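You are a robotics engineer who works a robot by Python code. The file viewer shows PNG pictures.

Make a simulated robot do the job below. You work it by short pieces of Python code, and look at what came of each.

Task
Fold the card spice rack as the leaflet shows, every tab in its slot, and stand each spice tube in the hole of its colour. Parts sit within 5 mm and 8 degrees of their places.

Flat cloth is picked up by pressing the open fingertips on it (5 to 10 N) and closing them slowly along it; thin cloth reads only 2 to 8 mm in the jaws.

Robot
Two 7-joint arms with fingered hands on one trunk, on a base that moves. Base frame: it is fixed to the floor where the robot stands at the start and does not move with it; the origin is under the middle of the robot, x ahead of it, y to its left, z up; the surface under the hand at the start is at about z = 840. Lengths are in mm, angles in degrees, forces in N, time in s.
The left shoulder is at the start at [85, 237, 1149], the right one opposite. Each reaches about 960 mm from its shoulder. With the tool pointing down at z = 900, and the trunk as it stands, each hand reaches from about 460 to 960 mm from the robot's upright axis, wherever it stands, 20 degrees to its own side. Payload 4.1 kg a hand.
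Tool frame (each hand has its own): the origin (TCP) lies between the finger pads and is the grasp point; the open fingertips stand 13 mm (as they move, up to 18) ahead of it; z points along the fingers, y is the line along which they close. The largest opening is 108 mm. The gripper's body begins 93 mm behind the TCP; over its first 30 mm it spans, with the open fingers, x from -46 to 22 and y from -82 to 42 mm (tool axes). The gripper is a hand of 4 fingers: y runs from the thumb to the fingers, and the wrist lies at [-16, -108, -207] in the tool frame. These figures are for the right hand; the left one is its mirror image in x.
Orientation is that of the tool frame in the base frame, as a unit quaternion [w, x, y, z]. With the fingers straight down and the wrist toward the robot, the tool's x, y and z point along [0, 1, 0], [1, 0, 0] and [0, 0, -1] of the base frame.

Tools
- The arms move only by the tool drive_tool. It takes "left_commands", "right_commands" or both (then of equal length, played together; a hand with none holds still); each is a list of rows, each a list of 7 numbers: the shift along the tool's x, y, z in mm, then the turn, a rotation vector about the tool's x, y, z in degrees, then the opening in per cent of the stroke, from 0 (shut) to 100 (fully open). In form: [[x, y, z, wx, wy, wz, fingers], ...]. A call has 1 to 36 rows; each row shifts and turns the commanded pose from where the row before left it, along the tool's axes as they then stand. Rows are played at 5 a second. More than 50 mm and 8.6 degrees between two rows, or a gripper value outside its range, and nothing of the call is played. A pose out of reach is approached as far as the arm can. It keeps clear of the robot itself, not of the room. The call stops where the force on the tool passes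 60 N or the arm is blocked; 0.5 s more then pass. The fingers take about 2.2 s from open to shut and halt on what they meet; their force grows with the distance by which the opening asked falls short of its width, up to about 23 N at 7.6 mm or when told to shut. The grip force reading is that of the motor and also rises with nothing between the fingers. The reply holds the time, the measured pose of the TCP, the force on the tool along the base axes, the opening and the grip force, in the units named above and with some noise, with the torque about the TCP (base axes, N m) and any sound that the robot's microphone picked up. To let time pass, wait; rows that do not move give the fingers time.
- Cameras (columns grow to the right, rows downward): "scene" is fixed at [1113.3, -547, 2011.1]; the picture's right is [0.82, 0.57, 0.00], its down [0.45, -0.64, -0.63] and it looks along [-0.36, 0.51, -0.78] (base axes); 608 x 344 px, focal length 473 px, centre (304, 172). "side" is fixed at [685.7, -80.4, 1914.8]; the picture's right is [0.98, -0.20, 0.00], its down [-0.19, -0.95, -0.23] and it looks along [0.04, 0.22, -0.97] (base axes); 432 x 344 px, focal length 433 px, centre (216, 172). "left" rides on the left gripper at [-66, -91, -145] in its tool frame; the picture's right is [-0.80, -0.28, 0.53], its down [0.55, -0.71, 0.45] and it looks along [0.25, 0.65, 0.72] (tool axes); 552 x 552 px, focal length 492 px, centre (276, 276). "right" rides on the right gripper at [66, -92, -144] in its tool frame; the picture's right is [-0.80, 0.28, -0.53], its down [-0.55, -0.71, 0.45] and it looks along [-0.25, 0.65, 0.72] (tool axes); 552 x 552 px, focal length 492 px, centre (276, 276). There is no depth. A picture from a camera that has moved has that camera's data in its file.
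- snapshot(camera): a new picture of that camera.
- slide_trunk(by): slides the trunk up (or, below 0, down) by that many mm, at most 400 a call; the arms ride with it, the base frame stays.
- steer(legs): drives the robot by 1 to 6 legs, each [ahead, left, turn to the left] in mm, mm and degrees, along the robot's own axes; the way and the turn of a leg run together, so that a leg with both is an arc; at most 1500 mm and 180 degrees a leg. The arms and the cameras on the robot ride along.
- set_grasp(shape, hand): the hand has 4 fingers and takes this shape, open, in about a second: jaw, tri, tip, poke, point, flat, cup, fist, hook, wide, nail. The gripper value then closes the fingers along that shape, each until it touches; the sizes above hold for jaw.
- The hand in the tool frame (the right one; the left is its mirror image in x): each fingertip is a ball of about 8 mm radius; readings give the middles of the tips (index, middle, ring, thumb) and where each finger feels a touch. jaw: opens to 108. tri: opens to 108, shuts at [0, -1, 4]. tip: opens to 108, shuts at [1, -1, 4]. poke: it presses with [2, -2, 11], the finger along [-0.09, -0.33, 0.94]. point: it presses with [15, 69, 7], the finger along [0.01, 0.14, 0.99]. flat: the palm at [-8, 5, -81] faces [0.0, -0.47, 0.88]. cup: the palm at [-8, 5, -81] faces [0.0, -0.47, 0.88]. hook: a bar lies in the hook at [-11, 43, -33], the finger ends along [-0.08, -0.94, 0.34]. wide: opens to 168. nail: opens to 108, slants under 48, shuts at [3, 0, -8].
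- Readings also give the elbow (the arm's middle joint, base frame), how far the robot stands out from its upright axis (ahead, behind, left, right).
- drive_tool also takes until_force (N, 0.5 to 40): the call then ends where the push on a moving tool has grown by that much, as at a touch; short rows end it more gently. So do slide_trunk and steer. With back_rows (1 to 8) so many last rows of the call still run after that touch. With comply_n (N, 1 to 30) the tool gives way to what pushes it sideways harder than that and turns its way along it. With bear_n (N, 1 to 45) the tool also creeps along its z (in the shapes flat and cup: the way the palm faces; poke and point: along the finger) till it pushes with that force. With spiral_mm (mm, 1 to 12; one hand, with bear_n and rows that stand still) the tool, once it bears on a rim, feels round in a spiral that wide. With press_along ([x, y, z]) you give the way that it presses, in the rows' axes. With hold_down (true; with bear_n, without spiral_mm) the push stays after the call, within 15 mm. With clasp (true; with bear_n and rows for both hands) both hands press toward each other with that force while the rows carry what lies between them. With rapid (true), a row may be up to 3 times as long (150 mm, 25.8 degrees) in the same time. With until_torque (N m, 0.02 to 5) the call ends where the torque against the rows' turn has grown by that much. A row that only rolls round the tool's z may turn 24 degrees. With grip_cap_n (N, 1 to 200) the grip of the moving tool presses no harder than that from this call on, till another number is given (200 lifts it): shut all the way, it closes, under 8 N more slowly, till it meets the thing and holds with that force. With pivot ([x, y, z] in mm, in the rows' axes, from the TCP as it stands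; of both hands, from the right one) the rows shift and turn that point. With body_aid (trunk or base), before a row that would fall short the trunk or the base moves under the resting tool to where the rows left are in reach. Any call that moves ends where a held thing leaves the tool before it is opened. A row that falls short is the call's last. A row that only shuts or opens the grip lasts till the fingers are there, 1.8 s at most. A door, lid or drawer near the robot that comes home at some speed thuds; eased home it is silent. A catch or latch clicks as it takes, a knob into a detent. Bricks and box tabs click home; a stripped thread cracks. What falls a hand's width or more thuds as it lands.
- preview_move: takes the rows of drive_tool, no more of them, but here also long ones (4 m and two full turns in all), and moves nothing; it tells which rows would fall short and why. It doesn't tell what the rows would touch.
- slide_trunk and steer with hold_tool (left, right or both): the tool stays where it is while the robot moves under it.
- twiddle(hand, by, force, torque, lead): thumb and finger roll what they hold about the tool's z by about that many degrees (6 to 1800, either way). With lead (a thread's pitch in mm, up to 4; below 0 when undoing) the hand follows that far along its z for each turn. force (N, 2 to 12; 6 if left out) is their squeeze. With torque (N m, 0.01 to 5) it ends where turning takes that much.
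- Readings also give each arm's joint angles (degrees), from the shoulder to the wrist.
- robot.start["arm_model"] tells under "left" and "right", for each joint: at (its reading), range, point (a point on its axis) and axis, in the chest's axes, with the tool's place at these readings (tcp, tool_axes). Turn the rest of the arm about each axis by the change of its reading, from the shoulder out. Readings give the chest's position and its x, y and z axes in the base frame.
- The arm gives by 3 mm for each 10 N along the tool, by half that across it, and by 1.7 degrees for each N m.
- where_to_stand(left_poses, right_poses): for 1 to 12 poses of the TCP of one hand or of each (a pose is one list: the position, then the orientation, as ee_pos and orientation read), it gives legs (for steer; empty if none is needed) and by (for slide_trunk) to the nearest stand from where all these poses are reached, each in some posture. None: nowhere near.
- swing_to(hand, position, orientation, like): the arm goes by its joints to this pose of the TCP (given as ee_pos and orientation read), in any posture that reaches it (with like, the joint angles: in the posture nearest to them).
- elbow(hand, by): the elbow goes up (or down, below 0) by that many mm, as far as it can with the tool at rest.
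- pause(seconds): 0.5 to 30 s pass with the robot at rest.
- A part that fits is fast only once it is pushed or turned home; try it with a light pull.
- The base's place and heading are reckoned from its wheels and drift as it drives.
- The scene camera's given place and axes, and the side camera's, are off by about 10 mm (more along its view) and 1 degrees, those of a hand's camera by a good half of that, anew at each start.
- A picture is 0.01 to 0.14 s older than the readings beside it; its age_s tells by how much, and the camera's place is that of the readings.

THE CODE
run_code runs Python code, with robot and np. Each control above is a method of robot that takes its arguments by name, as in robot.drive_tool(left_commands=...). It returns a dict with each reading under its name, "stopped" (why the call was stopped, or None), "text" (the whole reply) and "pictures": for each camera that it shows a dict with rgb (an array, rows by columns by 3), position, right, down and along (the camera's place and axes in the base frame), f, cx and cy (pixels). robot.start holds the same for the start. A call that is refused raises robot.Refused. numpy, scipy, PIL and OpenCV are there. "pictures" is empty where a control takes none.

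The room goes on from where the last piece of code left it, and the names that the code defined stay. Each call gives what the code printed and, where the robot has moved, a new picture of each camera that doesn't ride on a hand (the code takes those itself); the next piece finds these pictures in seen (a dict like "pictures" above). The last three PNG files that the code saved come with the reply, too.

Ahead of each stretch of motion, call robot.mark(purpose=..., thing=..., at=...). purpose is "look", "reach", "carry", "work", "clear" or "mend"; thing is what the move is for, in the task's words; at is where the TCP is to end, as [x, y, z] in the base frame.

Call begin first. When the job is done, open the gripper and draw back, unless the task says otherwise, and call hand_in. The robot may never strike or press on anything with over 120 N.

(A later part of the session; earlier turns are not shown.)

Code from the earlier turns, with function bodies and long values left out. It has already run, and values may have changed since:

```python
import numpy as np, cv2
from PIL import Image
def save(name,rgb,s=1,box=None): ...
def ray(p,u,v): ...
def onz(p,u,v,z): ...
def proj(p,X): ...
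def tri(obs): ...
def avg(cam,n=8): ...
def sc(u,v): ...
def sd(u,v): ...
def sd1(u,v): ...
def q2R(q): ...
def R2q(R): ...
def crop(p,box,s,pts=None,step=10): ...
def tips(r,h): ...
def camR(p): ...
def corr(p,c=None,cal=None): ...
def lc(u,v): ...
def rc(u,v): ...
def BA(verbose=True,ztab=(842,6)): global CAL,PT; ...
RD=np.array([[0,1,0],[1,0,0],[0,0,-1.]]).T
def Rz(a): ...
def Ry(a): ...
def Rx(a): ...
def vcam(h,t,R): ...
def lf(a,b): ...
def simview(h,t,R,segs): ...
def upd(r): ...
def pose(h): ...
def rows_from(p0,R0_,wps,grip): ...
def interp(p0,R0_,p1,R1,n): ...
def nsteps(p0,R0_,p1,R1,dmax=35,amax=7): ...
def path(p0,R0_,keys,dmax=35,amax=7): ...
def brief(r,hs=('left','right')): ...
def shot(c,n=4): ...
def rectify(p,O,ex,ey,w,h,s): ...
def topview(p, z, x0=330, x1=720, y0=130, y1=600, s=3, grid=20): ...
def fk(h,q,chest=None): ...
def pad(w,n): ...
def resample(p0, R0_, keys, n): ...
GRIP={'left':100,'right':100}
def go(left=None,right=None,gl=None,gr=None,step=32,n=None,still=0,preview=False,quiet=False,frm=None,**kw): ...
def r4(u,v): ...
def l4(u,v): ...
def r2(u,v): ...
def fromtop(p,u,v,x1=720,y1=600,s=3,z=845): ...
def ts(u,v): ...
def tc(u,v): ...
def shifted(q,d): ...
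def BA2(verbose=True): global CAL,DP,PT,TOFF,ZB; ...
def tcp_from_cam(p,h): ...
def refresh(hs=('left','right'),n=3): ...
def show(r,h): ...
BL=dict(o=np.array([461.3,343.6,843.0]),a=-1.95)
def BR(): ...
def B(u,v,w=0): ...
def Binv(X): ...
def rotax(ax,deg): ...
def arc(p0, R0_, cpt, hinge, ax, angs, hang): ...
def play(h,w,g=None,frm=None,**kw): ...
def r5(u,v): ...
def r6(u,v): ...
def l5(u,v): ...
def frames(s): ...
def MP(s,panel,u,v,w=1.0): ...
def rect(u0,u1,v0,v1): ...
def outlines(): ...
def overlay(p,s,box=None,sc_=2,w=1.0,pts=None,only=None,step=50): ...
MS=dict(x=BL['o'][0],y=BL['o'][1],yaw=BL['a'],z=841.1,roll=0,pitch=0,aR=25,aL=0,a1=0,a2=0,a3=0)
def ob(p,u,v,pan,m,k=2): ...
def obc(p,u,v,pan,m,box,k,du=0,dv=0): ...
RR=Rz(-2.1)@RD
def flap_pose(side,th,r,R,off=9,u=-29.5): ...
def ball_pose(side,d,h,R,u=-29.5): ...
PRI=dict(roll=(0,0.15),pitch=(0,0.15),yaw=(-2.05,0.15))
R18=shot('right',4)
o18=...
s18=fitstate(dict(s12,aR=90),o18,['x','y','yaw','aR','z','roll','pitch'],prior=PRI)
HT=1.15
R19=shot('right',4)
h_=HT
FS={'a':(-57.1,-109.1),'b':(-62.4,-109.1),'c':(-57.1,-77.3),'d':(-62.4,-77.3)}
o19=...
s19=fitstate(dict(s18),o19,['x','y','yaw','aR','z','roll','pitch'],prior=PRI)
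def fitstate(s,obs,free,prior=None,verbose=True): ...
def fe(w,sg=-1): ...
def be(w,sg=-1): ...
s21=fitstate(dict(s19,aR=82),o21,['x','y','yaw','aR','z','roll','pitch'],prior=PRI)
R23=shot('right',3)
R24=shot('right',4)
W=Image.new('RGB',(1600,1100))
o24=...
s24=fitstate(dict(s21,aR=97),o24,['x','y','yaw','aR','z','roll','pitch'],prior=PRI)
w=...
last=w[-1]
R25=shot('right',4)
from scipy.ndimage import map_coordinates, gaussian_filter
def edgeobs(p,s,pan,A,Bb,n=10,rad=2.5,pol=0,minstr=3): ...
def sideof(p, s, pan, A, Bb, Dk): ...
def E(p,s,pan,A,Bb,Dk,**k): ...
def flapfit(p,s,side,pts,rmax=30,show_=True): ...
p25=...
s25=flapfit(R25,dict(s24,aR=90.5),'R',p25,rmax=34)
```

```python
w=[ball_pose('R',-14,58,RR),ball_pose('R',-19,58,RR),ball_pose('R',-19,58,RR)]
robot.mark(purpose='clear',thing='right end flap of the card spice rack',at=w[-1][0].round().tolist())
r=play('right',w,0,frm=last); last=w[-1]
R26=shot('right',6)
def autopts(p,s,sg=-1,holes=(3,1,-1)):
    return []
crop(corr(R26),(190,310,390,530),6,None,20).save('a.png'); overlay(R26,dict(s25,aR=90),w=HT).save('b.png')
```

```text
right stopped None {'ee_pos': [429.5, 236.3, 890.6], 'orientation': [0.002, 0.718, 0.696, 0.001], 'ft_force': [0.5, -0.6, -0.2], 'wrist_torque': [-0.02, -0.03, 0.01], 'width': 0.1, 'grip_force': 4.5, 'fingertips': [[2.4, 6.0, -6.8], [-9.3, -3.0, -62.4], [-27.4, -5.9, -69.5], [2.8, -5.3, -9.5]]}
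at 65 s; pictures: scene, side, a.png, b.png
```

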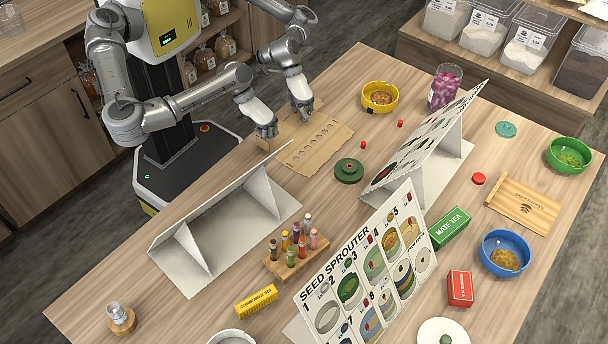

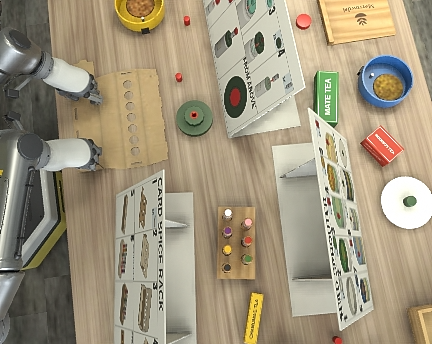

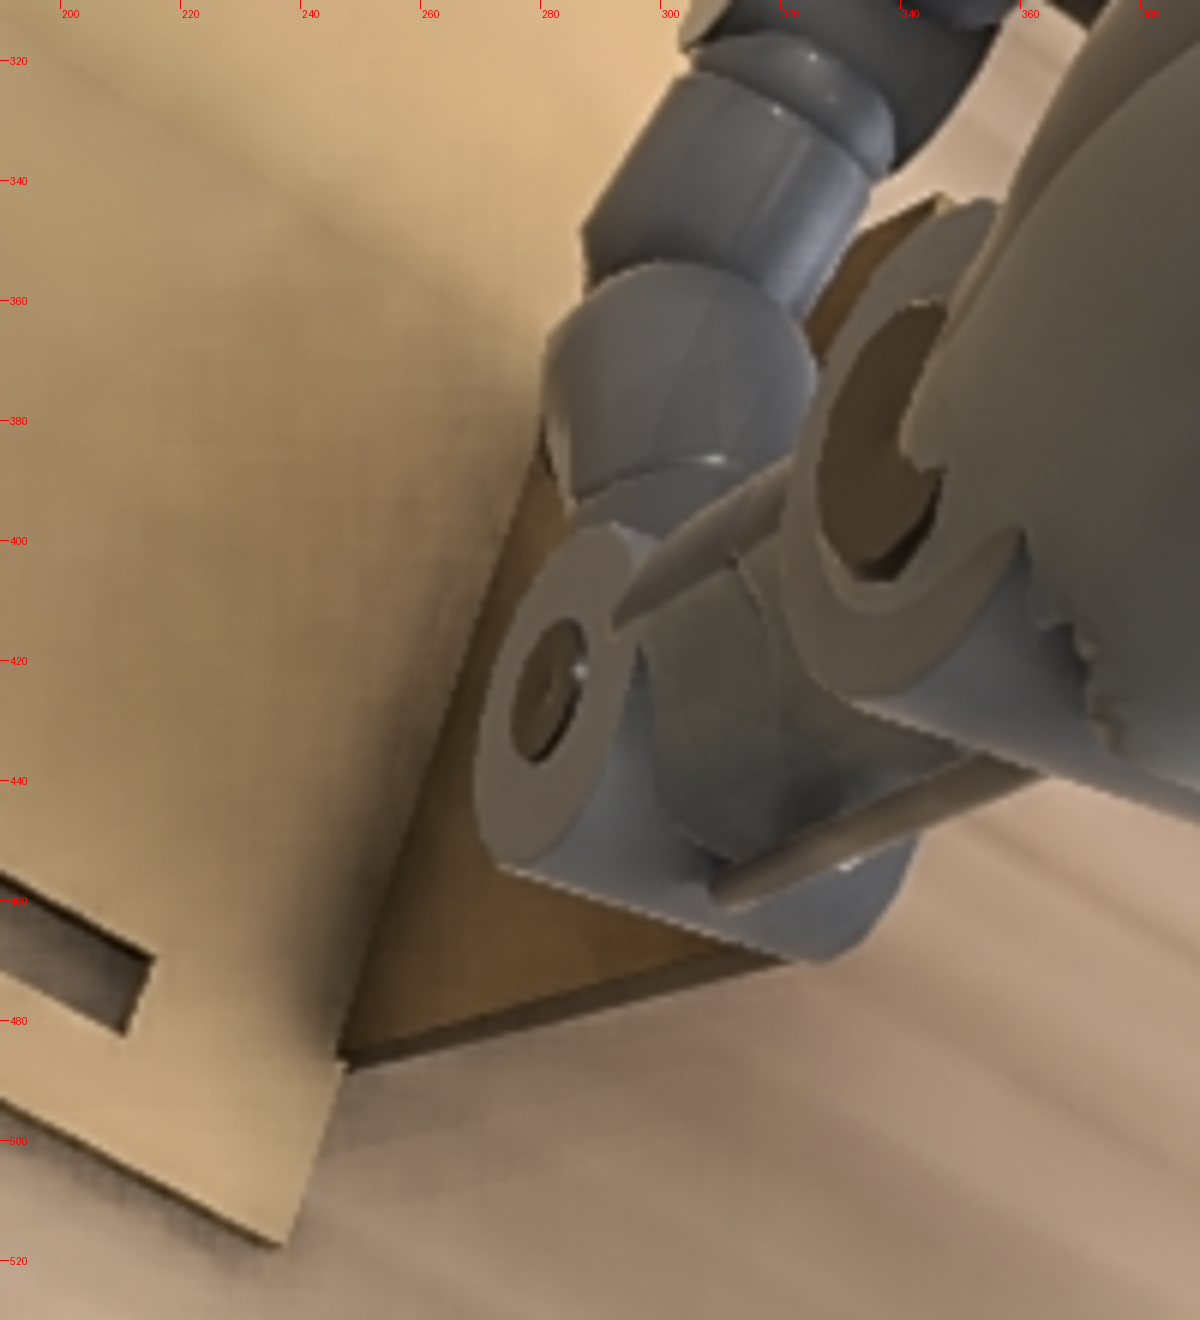

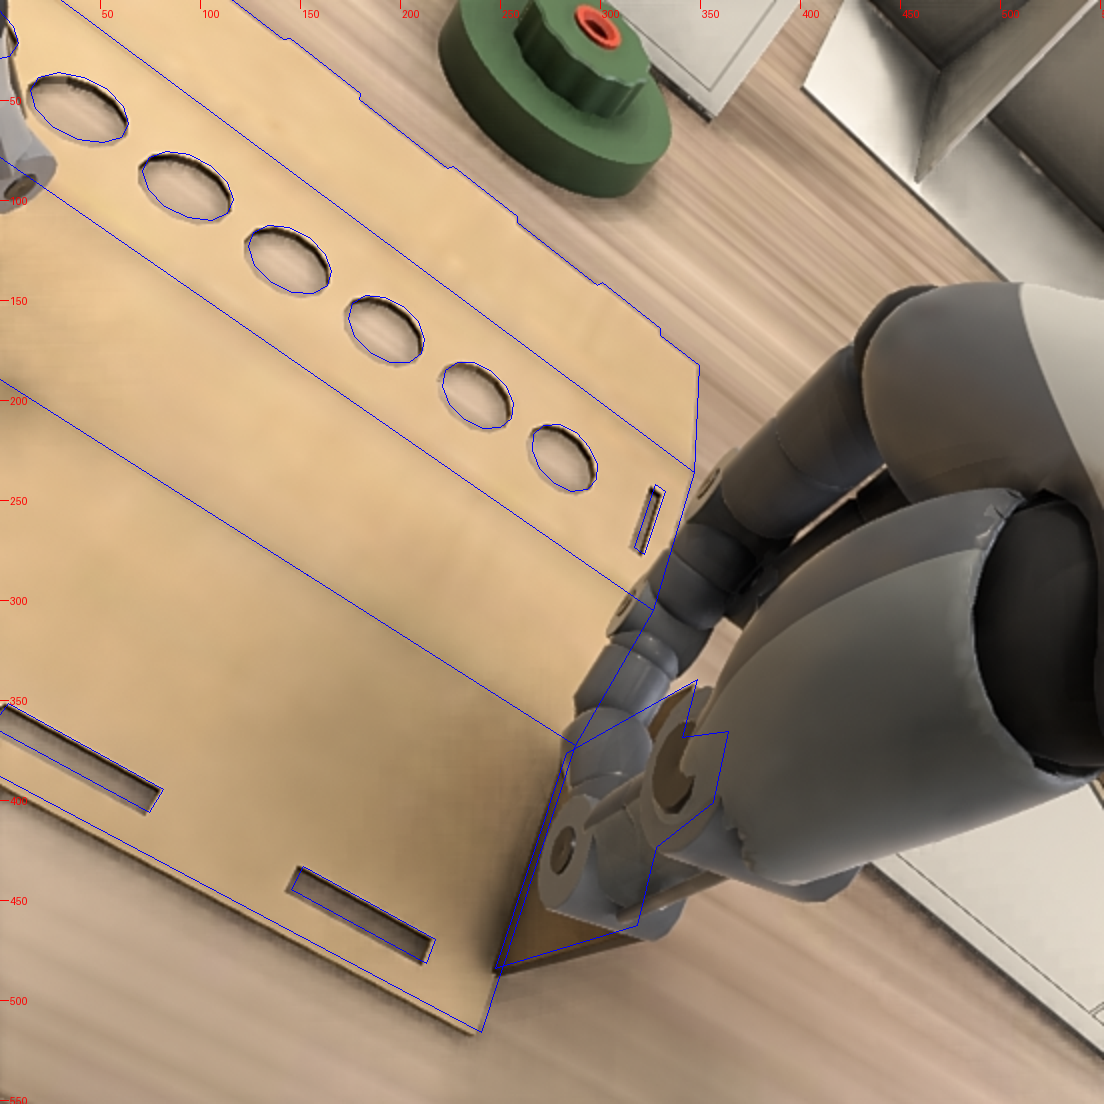

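```python
p26=[obc(R26,*a,(190,310),6) for a in [(287,1243,'floor',(-69.2,-125,h_)),(158,955,'floor',(*FS['a'],h_)),(125,1038,'floor',(*FS['b'],h_))]]+[ob(R26,561,459,'top',(82,-93,h_)),ob(R26,383,331,'top',(82,-31,h_)),ob(R26,185,188,'top',(82,31,h_)),ob(R26,297,866,'floor',(*FS['c'],h_)),ob(R26,160,790,'floor',(-57.1,-46.9,h_))]
s26=flapfit(R26,dict(s25,aR=88.7),'R',p26,rmax=44)
_=fitstate(s26,p26+[obc(R26,941,193,'R',(-2.6,-175.3,h_),(190,310),6)],['x','y','yaw','aR','z','roll','pitch'],prior=PRI)
```

```text
{'x': 460.66, 'y': 345.29, 'yaw': -2.13, 'z': 841.87, 'roll': -0.02, 'pitch': 0.02, 'aR': 88.24} slope angles [89.22 88.33] 23
{'x': 461.0, 'y': 345.2, 'yaw': -2.1, 'z': 841.3, 'roll': 0.0, 'pitch': -0.0, 'aR': 89.0, 'aL': 0, 'a1': 0, 'a2': 0, 'a3': 0}
[[-0.1, -0.2], [-0.4, 0.8], [0.3, -0.4], [-0.1, 0.1], [-0.0, -0.0], [-0.3, -0.1], [0.6, 0.1], [-0.0, 0.0], [0.1, -0.1]]
at 65 s; pictures: none, as the robot has not moved
```

```python
w=[ball_pose('R',-17,72,RR),ball_pose('R',-8,81,RR),ball_pose('R',10,81,RR),ball_pose('R',18,73,RR),ball_pose('R',18,62,RR),ball_pose('R',15,58,RR),ball_pose('R',13,58,RR)]+[ball_pose('R',12,58,RR)]*2
robot.mark(purpose='mend',thing='right end flap of the card spice rack',at=w[-1][0].round().tolist())
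r=play('right',w,0,frm=last); last=w[-1]
R27=shot('right',6)
crop(corr(R27),(140,290,340,510),6,None,20).save('a.png'); overlay(R27,dict(s26,aR=88.8),w=HT,pts=tips(r,'right')[[0,3]]).save('b.png')
```

```text
right stopped None {'ee_pos': [427.8, 204.8, 892.0], 'orientation': [0.002, 0.718, 0.696, 0.001], 'ft_force': [-0.5, -0.4, -0.2], 'wrist_torque': [-0.01, 0.01, 0.0], 'width': 0.1, 'grip_force': 4.9, 'fingertips': [[2.4, 6.0, -6.8], [-9.3, -3.0, -62.4], [-27.4, -5.9, -69.5], [2.8, -5.3, -9.5]]}
at 67 s; pictures: scene, side, a.png, b.png
```

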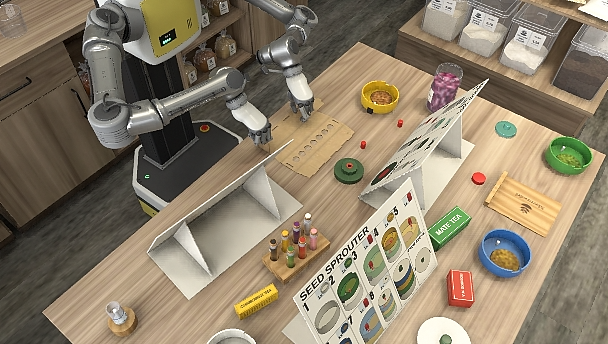

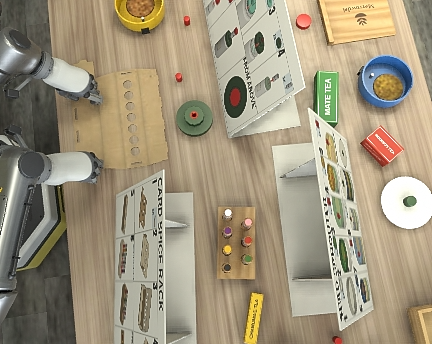

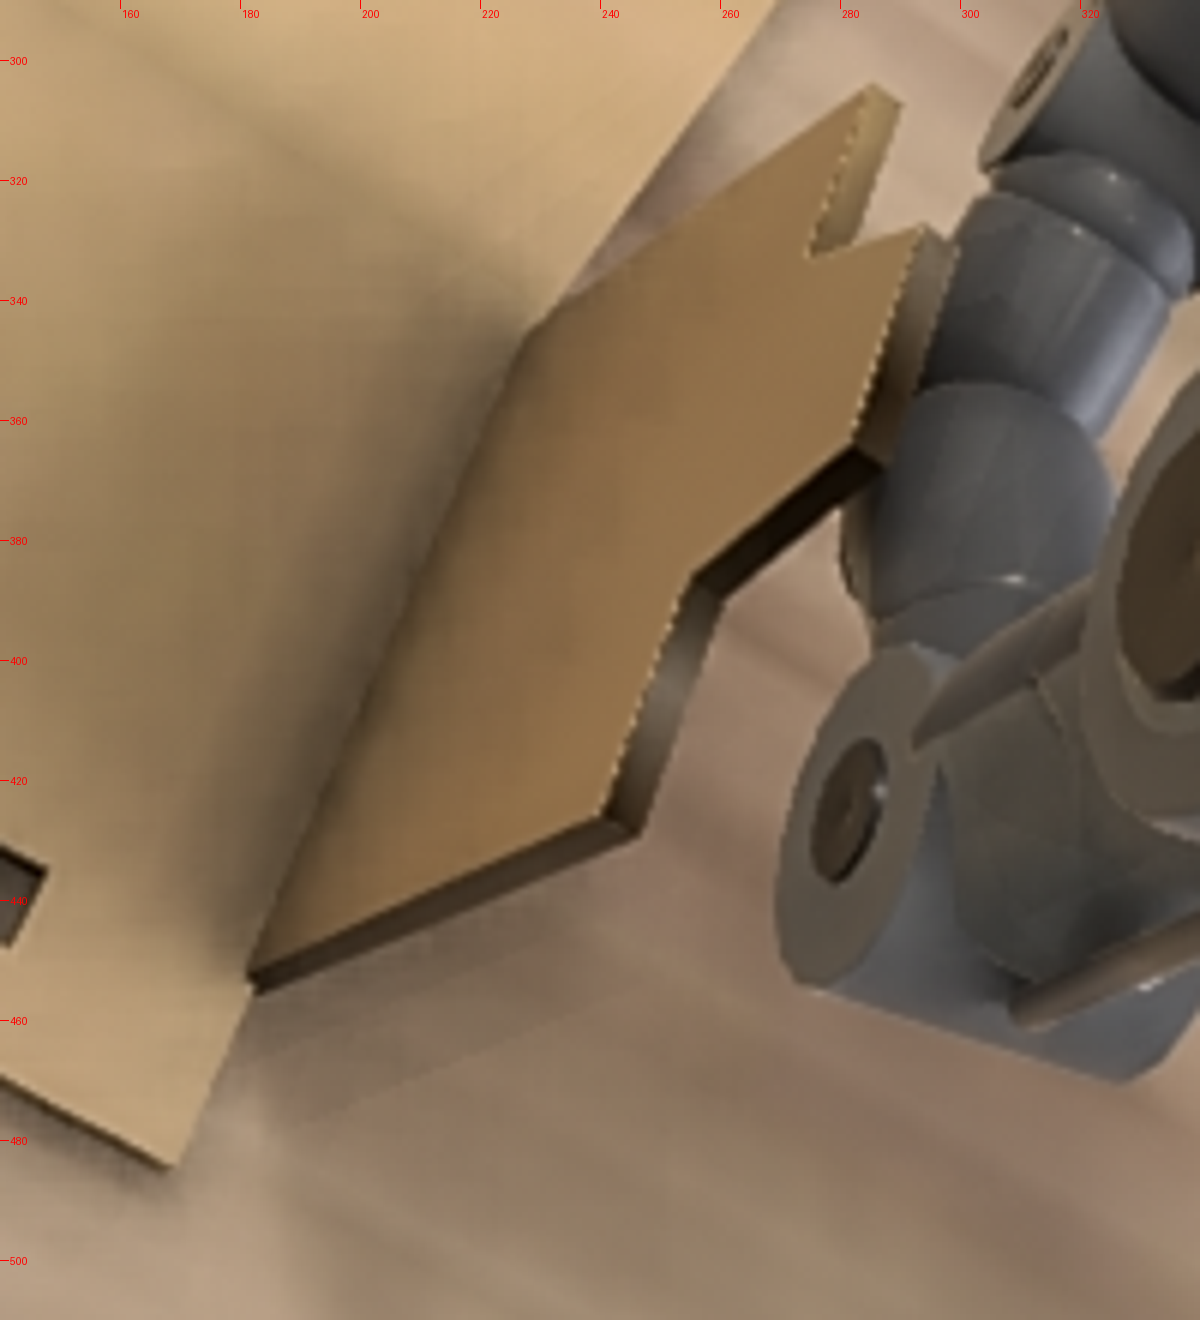

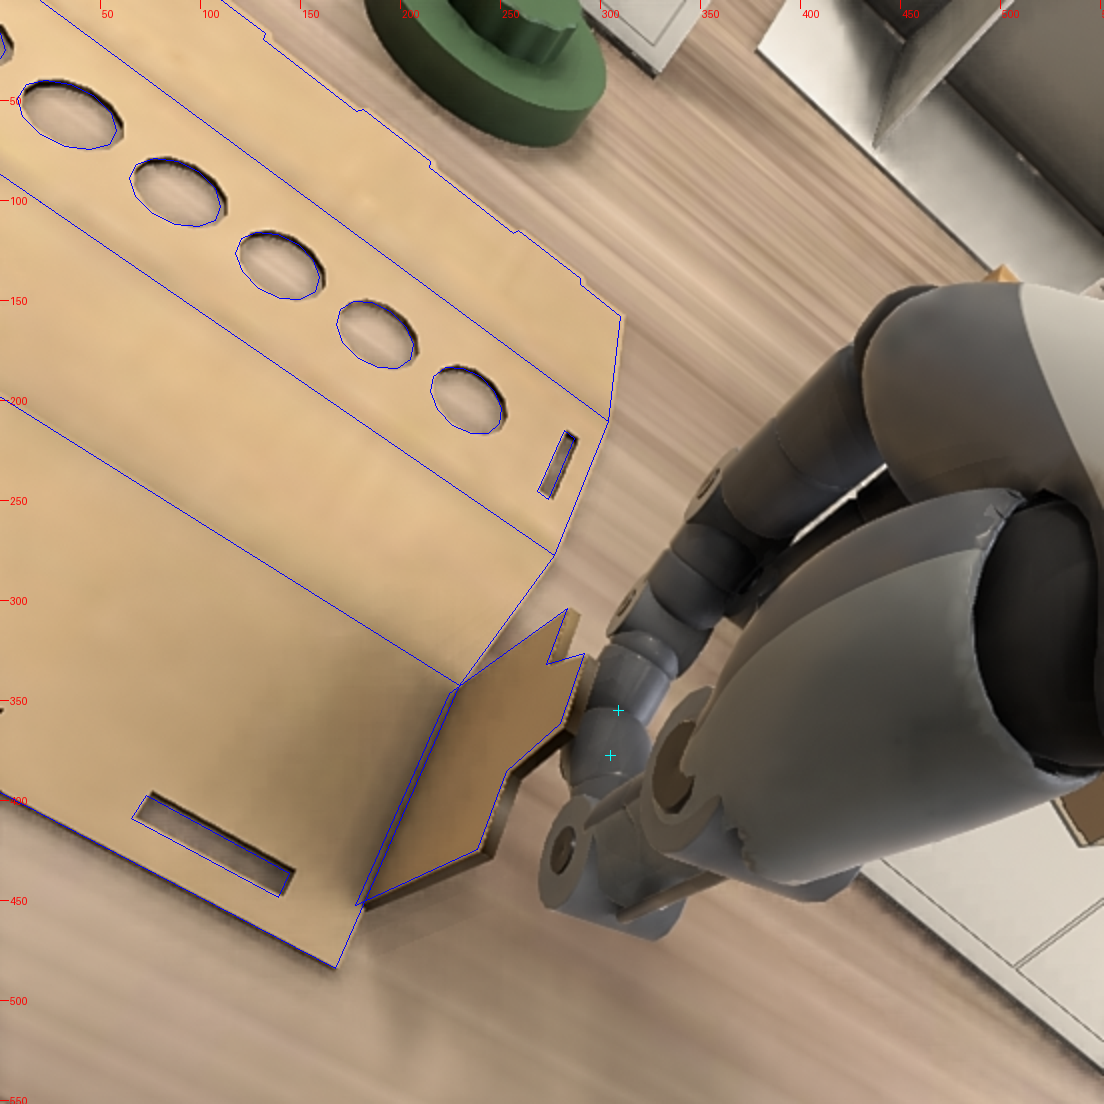

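```python
p27=[obc(R27,*a,(140,290),6) for a in [(178,1164,'floor',(-69.2,-125,h_)),(50,867,'floor',(*FS['a'],h_)),(10,948,'floor',(*FS['b'],h_))]]+[ob(R27,470,400,'top',(82,-93,h_)),ob(R27,282,266,'top',(82,-31,h_)),ob(R27,73,114,'top',(82,31,h_)),ob(R27,152,792,'floor',(*FS['c'],h_))]
f27=[obc(R27,*a,(140,290),6) for a in [(872,82,'R',(-2.6,-175.3,h_)),(903,103,'R',(-2.6,-175.3,-h_)),(602,812,'R',(-56.5,-175.3,h_)),(640,836,'R',(-56.5,-175.3,-h_)),(922,222,'R',(-21.6,-190.2,h_)),(961,246,'R',(-21.6,-190.2,-h_)),(851,442,'R',(-36.7,-190.2,h_)),(887,466,'R',(-36.7,-190.2,-h_)),(808,257,'R',(-17.2,-175.3,h_)),(691,574,'R',(-41.4,-175.3,h_))]]
s27=fitstate(s26,p27+f27,['x','y','yaw','aR','z','roll','pitch'],prior=PRI)
_=flapfit(R27,s27,'R',p27,rmax=47)
def track(p0,p1,obs,half=7):
    g0=p0['rgb'].astype(np.float32).mean(2);g1=p1['rgb'].astype(np.float32).mean(2)
    a=np.array([[o[1]-.5,o[2]-.5] for o in obs],np.float32).reshape(-1,1,2)
    b,stt,e=cv2.calcOpticalFlowPyrLK(g0.astype(np.uint8),g1.astype(np.uint8),a,None,winSize=(2*half+1,)*2,maxLevel=2,criteria=(3,50,0.001))
    return [(p1,float(q[0,0])+.5,float(q[0,1])+.5,o[3],o[4]) for q,o in zip(b,obs)]
d=12;sN=s27
use=p27+[f27[i] for i in(0,1,2,3,8,9)]
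a_ref=fitstate(s27,use,['x','y','yaw','aR','z','roll','pitch'],prior=PRI,verbose=False)['aR']; print(a_ref)
robot.mark(purpose='work',thing='right end flap of the card spice rack',at=ball_pose('R',10,58,RR)[0].round().tolist())
for step in (1.2,):
    d-=step; w=[ball_pose('R',d,58,RR)]*3
    r=play('right',w,0,frm=last); last=w[-1]
    R28=shot('right',6); sN=fitstate(sN,track(R27,R28,use),['x','y','yaw','aR','z','roll','pitch'],prior=PRI)
    print('change',sN['aR']-a_ref)
```

```text
{'x': 461.2, 'y': 344.6, 'yaw': -2.1, 'z': 841.9, 'roll': 0.0, 'pitch': -0.2, 'aR': 88.6, 'aL': 0, 'a1': 0, 'a2': 0, 'a3': 0}
[[-0.4, -0.2], [-0.2, 1.3], [0.2, 0.3], [-0.0, -0.0], [0.1, -0.4], [-0.5, 0.3], [-0.0, 0.3], [0.1, 1.0], [-0.6, 0.6], [0.5, -0.5], [-0.3, -1.1], [0.6, 0.6], [-0.9, 0.0], [0.6, -1.5], [-0.0, -2.0], [0.4, -0.0], [0.0, 0.6]]
{'x': 460.96, 'y': 344.63, 'yaw': -2.16, 'z': 842.38, 'roll': -0.02, 'pitch': 0.0, 'aR': 88.18} slope angles [88.76 88.18] 24
88.67173055999719
right stopped None {'ee_pos': [426.0, 205.1, 890.0], 'orientation': [0.002, 0.718, 0.696, 0.001], 'ft_force': [0.4, -0.6, 0.0], 'mean force': [-0.16, 0.03, 0.24], 'wrist_torque': [0.01, -0.02, 0.01], 'width': 0.1, 'grip_force': 5.5, 'fingertips': [[2.4, 6.0, -6.8], [-9.3, -3.0, -62.4], [-27.4, -5.9, -69.5], [2.8, -5.3, -9.5]]}
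{'x': 460.8, 'y': 344.4, 'yaw': -2.1, 'z': 843.8, 'roll': 0.0, 'pitch': -0.1, 'aR': 89.0, 'aL': 0, 'a1': 0, 'a2': 0, 'a3': 0}
[[-0.4, -0.3], [-0.2, 1.3], [0.2, 0.2], [0.6, 0.2], [-0.0, -0.4], [-0.7, 0.3], [-0.1, 0.2], [0.1, 0.7], [-0.6, 0.4], [0.7, -0.9], [-0.2, -1.6], [0.3, -0.5], [0.2, 0.2]]
change 0.3222687620422704
at 67 s; pictures: scene, side
```

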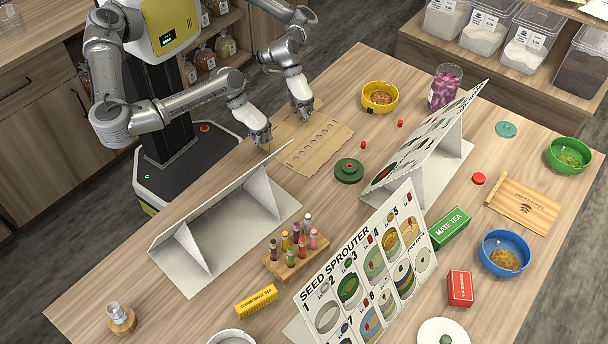

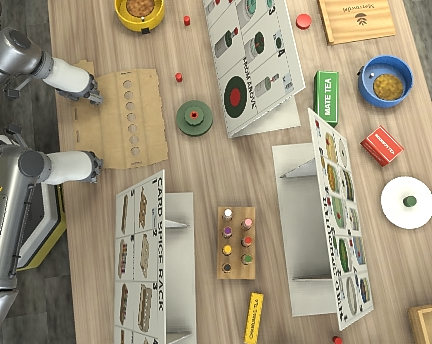

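```python
d-=1.1; w=[ball_pose('R',d,58,RR)]*3
r=play('right',w,0,frm=last); last=w[-1]
R28=shot('right',6); tr=track(R27,R28,use); sN=fitstate(sN,tr,['x','y','yaw','aR','z','roll','pitch'],prior=PRI)
print('change',sN['aR']-a_ref); _=flapfit(R28,sN,'R',tr[:7],rmax=47)
```

```text
right stopped None {'ee_pos': [427.8, 207.9, 892.0], 'orientation': [0.002, 0.718, 0.696, 0.001], 'ft_force': [-0.4, -0.6, 0.0], 'mean force': [-0.12, -0.1, 0.16], 'wrist_torque': [-0.04, -0.01, -0.02], 'width': 0.1, 'grip_force': 5.5, 'fingertips': [[2.4, 6.0, -6.8], [-9.3, -3.0, -62.4], [-27.4, -5.9, -69.5], [2.8, -5.3, -9.5]]}
{'x': 460.7, 'y': 344.1, 'yaw': -2.0, 'z': 842.8, 'roll': 0.0, 'pitch': -0.1, 'aR': 90.1, 'aL': 0, 'a1': 0, 'a2': 0, 'a3': 0}
[[-0.7, -0.3], [-0.4, 1.1], [0.1, -0.0], [2.9, 0.5], [1.6, 0.2], [-2.0, -0.2], [-0.3, 0.3], [0.1, 0.6], [-0.6, 0.1], [0.9, -1.1], [0.1, -1.9], [-0.2, -0.1], [0.3, 0.3]]
change 1.3933415893801566
{'x': 460.51, 'y': 344.05, 'yaw': -2.03, 'z': 843.01, 'roll': -0.03, 'pitch': 0.02, 'aR': 89.56} slope angles [90.21 89.67] 24
at 68 s; pictures: scene, side
```

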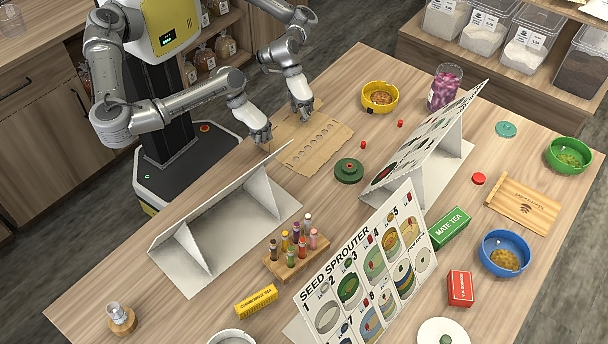

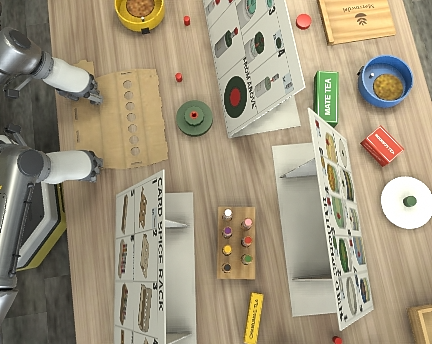

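```python
BL['o']=np.array([461.0,344.0,841.1]); BL['a']=-2.1
RL=Rz(-2.1)@RD
RH=Rz(8)@Ry(-10)@RD; PTIP=np.array([15,69,7.])
holdR=B(-35,-45,1.2)-RH@PTIP; print(holdR)
refresh(['left'])
pl,Rl=pose('left')
kL=[(pl+[0,3,22],Rl),(B(-32,150,42),Rz(-8)@RD),(B(-29.5,181,22),RL)]
kR=[ball_pose('R',17,60,RR),ball_pose('R',19,85,RR),(B(-75,-112,92),Rz(2)@Ry(-4)@RD)]
go(left=kL,right=kR,gl=32,gr=0,frm={'right':last},preview=True)
go(right=kR+[(holdR+[0,0,50],RH),(holdR,RH)],gr=0,frm={'right':last},preview=True)
```

```text
[357.96799478 275.8325073  837.21193001]
every row is in reach
left fingertips at the last pose, as now bent (base frame): [[460.0, 524.0, 871.0], [434.0, 535.0, 915.0], [432.0, 553.0, 924.0], [414.0, 527.0, 872.0]]
right fingertips at the last pose, as now bent (base frame): [[387.0, 237.0, 941.0], [374.0, 225.0, 995.0], [371.0, 207.0, 1002.0], [375.0, 237.0, 942.0]]
every row is in reach
right fingertips at the last pose, as now bent (base frame): [[362.0, 279.0, 846.0], [345.0, 264.0, 898.0], [344.0, 246.0, 905.0], [350.0, 277.0, 846.0]]
at 68 s; pictures: scene, side
```

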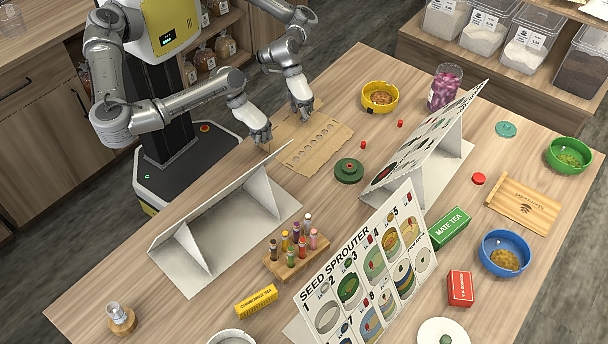

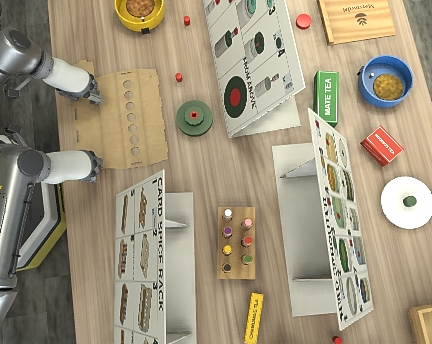

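```python
robot.mark(purpose='reach',thing='left end flap of the card spice rack',at=kL[-1][0].round().tolist())
r=go(left=kL,right=kR,gl=32,gr=0,frm={'right':last},step=20); lastR=kR[-1]; lastL=kL[-1]
r=upd(robot.set_grasp(shape='point',hand='right')); show(r,'right')
L29=shot('left',4); R29=shot('right',3)
MS=dict(MS,x=461.0,y=344.0,yaw=-2.1,aR=90,z=841.5)
overlay(L29,MS,w=HT,pts=tips(r,'left')[[0,3]]).save('a.png'); overlay(R29,MS,w=HT,pts=tips(r,'right')).save('b.png')
```

```text
t 70.6 stopped None
  left [439.1, 527.4, 861.7] [-0.002, 0.721, 0.693, 0.0] F [-0.5, 0.2, -0.1] w 34.1 g 0.0 elb [148.4, 810.2, 950.9]
  right [383.7, 233.6, 934.5] [0.025, 0.693, 0.72, 0.027] F [-0.6, -0.5, -0.6] w 0.1 g 4.9 elb [232.5, -117.9, 1152.4]
  err left [ 0.9  1.4 -1.4] [ 0.2  0.2 -0.2] tips [-1.3, 24.9, -6.1] [1.0, -24.8, -9.1] j [39.5, 45.6, -43.7, 124.9, 30.6, -92.1, 62.5]
  err right [ 1.8 -1.2  1.4] [ 0.1 -0.2  0.2] tips [2.4, 6.0, -6.8] [2.8, -5.3, -9.5] j [74.8, 55.5, -62.3, 123.4, -128.7, 87.1, -100.0]
right stopped None {'ee_pos': [383.7, 233.5, 934.5], 'orientation': [0.025, 0.693, 0.72, 0.027], 'ft_force': [0.1, -0.3, 0.0], 'wrist_torque': [0.0, -0.01, -0.01], 'width': 0.1, 'grip_force': 0.0, 'fingertips': [[15.1, 68.4, 0.8], [-12.0, -7.8, -58.8], [-27.0, -11.7, -61.4], [10.9, 36.1, -28.3]]}
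at 72 s; pictures: scene, side, a.png, b.png
```

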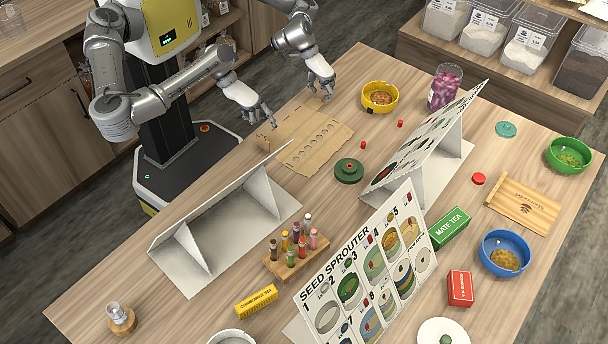

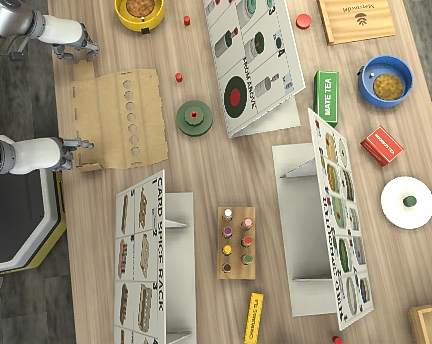

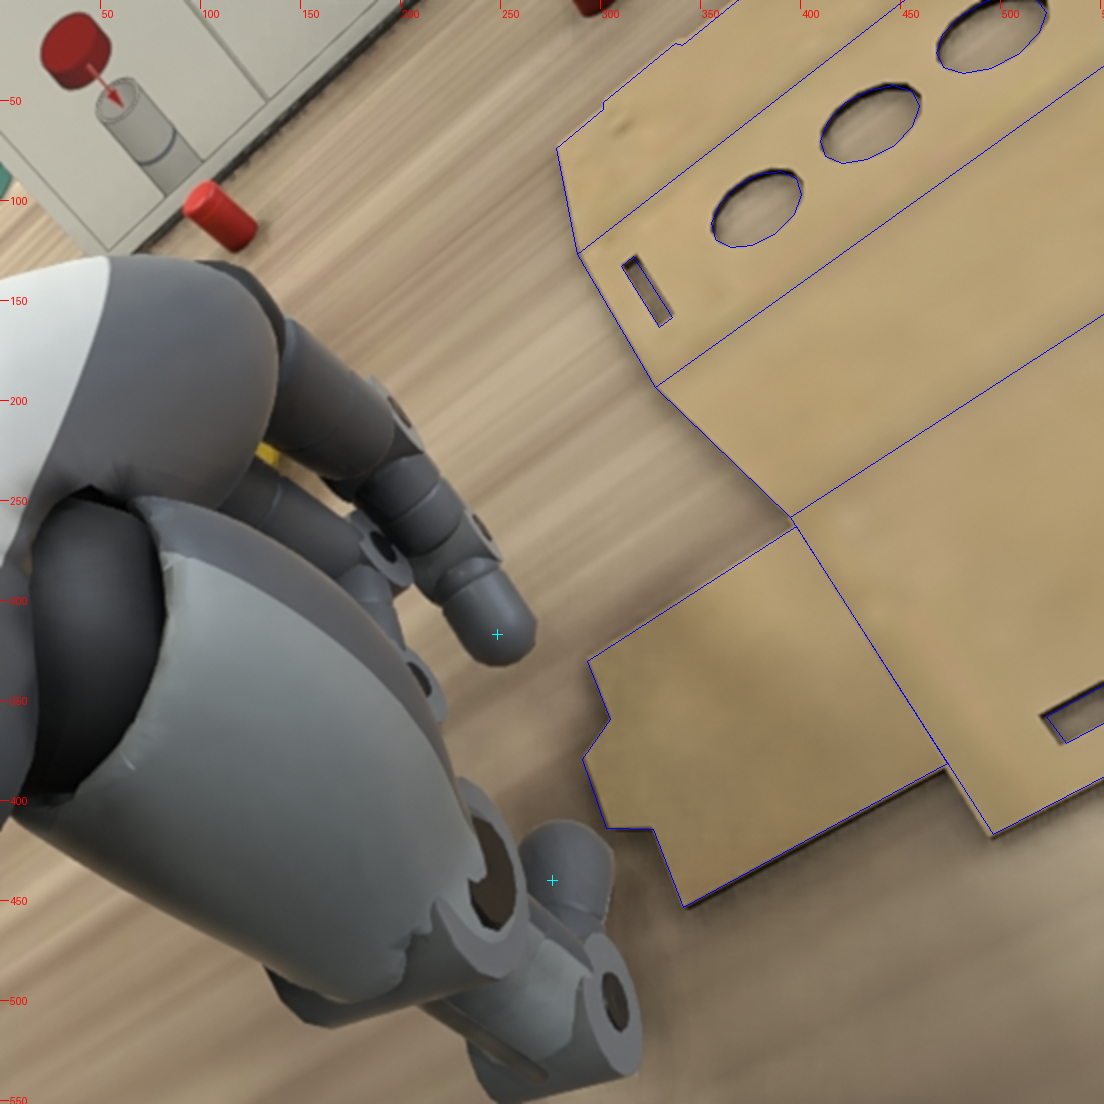

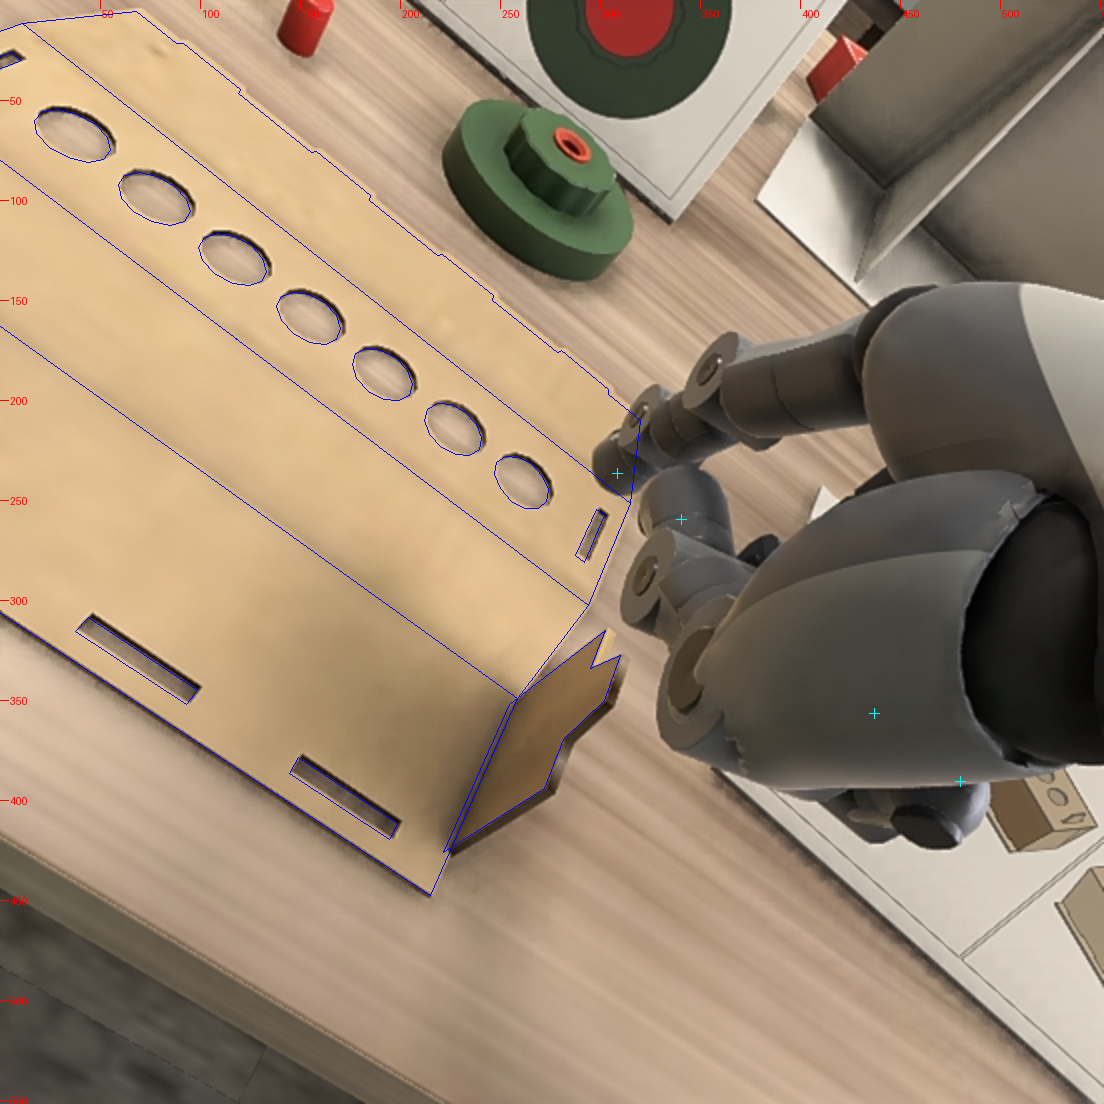

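```python
RH=Rz(4)@Ry(-10)@RD
holdR=B(-35,-45,1.2)-RH@PTIP
RLp=Rz(-2.1-13.5)@RD; cptL=np.array([-5,0,0.6])
pinL=B(-21.3,173.5,0)-RLp@cptL; pinL[2]=847; print(pinL)
kR=[(holdR+[0,-4,70],RH),(holdR+RH@[0,0,-5],RH)]; kL=[(pinL+[0,0,8],RLp),(pinL,RLp)]
robot.mark(purpose='reach',thing='left end flap of the card spice rack',at=pinL.round().tolist())
r=go(left=kL,right=kR,gl=37,gr=0,frm={'right':lastR,'left':lastL},step=20); lastR=kR[-1]; lastL=kL[-1]
robot.mark(purpose='work',thing='floor of the card spice rack (hold down)',at=holdR.round().tolist())
r=upd(robot.drive_tool(right_commands=[[0,0,0,0,0,0,0]]*6,bear_n=9,hold_down=True)); show(r,'right'); show(r,'left')
L30=shot('left',4)
nl=[pose('left')[0]+pose('left')[1]@np.array([-5,y,0.6]) for y in(-24.5,24.5)]; nl=[np.array([a[0],a[1],841]) for a in nl]
overlay(L30,MS,(150,220,450,520),4,w=HT,pts=list(tips(r,'left')[[0,3]])+nl,step=20).save('a.png')
```

```text
[447.41658778 522.97980015 847.        ]
t 74.3 stopped None
  left [448.3, 524.1, 847.3] [-0.004, 0.797, 0.604, 0.0] F [0.3, -0.4, 0.2] w 39.8 g 0.1 elb [142.0, 823.0, 959.9]
  right [355.3, 279.8, 842.3] [0.058, 0.68, 0.728, 0.063] F [-0.2, -0.2, 0.6] w 0.1 g 0.0 elb [249.8, -78.4, 1078.4]
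  err left [0.9 1.1 0.3] [ 0.4  0.3 -0.1] tips [-0.7, 28.1, -7.2] [-0.1, -27.6, -8.9] j [39.1, 48.5, -44.2, 122.4, 36.1, -80.7, 50.0]
  err right [-0.3 -0.7  0.2] [ 0.1  0.2 -0.1] tips [15.1, 68.4, 0.8] [10.7, 33.8, -28.8] j [67.6, 45.0, -70.6, 127.4, -149.3, 91.1, -90.6]
right stopped None {'ee_pos': [359.1, 280.5, 835.0], 'orientation': [0.062, 0.678, 0.729, 0.07], 'ft_force': [-2.9, 0.4, 6.8], 'mean force': [-0.88, -0.03, 3.21], 'still pressing with': 9, 'wrist_torque': [0.15, -0.41, 0.03], 'width': 103.8, 'grip_force': 0.0, 'fingertips': [[15.1, 68.4, 0.8], [-11.6, -7.4, -60.9], [-27.0, -11.0, -68.3], [10.7, 33.8, -28.8]], 'touch': [[14.9, 67.1, 5.4], None, None, None]}
left stopped None {'ee_pos': [448.0, 524.0, 847.7], 'orientation': [-0.003, 0.797, 0.605, 0.0], 'ft_force': [-0.3, 0.2, 0.1], 'mean force': [0.08, -0.07, -0.08], 'wrist_torque': [0.01, -0.01, 0.01], 'width': 39.8, 'grip_force': 0.1, 'fingertips': [[-0.7, 28.1, -7.2], [8.7, -4.4, -51.1], [27.3, -8.1, -58.5], [-0.1, -27.6, -8.9]]}
at 76 s; pictures: scene, side, a.png
```

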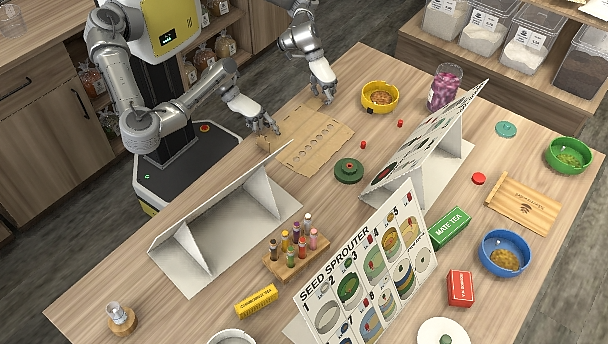

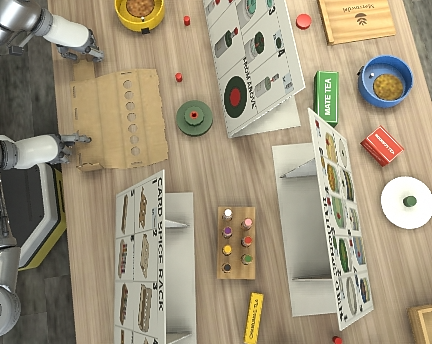

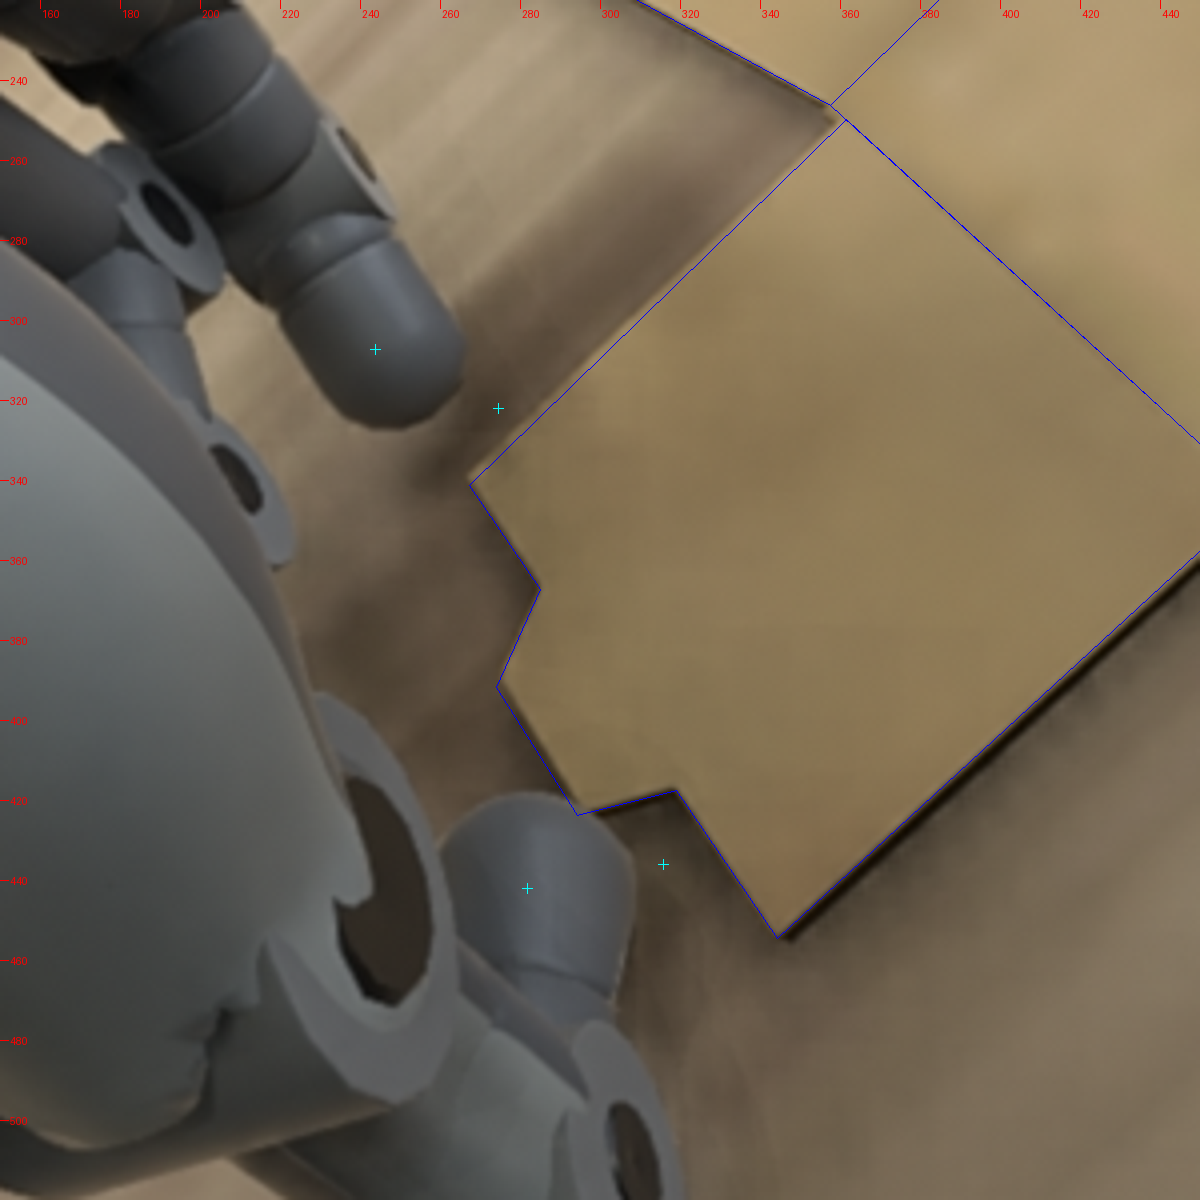

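```python
robot.mark(purpose='reach',thing='left end flap of the card spice rack',at=[449,523,841])
r=upd(robot.drive_tool(left_commands=[[-0.5,1.2,2,0,0,0,37]]+[[0,0,0,0,0,0,37]]*5,bear_n=3)); show(r,'left')
r=upd(robot.drive_tool(left_commands=[[0,0,0,0,0,0,0]]*5,bear_n=3,grip_cap_n=7)); show(r,'left'); show(r,'right'); GRIP['left']=0
L31=shot('left',3); overlay(L31,MS,(150,220,450,520),4,w=HT,step=20).save('a.png')
```

```text
left stopped None {'ee_pos': [447.4, 522.1, 841.1], 'orientation': [-0.001, 0.796, 0.605, 0.002], 'ft_force': [0.9, 0.0, 1.8], 'mean force': [0.41, -0.29, 1.44], 'wrist_torque': [-0.05, -0.05, -0.02], 'width': 40.6, 'grip_force': 0.0, 'fingertips': [[-1.5, 27.4, -7.3], [8.7, -4.4, -51.1], [27.3, -8.1, -58.5], [-0.1, -27.6, -8.9]], 'touch': [[-3.4, 25.6, 1.0], None, None, None]}
left stopped None {'ee_pos': [449.0, 521.8, 840.7], 'orientation': [-0.002, 0.797, 0.604, 0.001], 'ft_force': [0.1, 1.1, 1.4], 'mean force': [-0.23, 0.7, 3.12], 'wrist_torque': [-0.01, -0.02, -0.05], 'width': 30.0, 'grip_force': 5.6, 'fingertips': [[-1.5, 21.8, -7.8], [9.2, -2.5, -59.5], [27.4, -7.2, -67.3], [-0.2, -22.2, -9.0]], 'touch': [[-1.8, 19.4, -2.6], None, None, [-3.9, -18.6, -0.1]]}
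right stopped None {'ee_pos': [360.8, 280.0, 834.3], 'orientation': [0.065, 0.68, 0.726, 0.075], 'ft_force': [-1.4, -0.7, 10.5], 'mean force': [-1.58, 0.03, 8.04], 'still pressing with': 9, 'wrist_torque': [0.18, -0.68, -0.03], 'width': 0.1, 'grip_force': 0.1, 'fingertips': [[15.1, 68.4, 0.8], [-11.6, -7.4, -60.9], [-27.0, -11.0, -68.3], [10.7, 33.8, -28.8]], 'touch': [[15.2, 66.6, 4.6], None, None, None]}
at 80 s; pictures: scene, side, a.png
```

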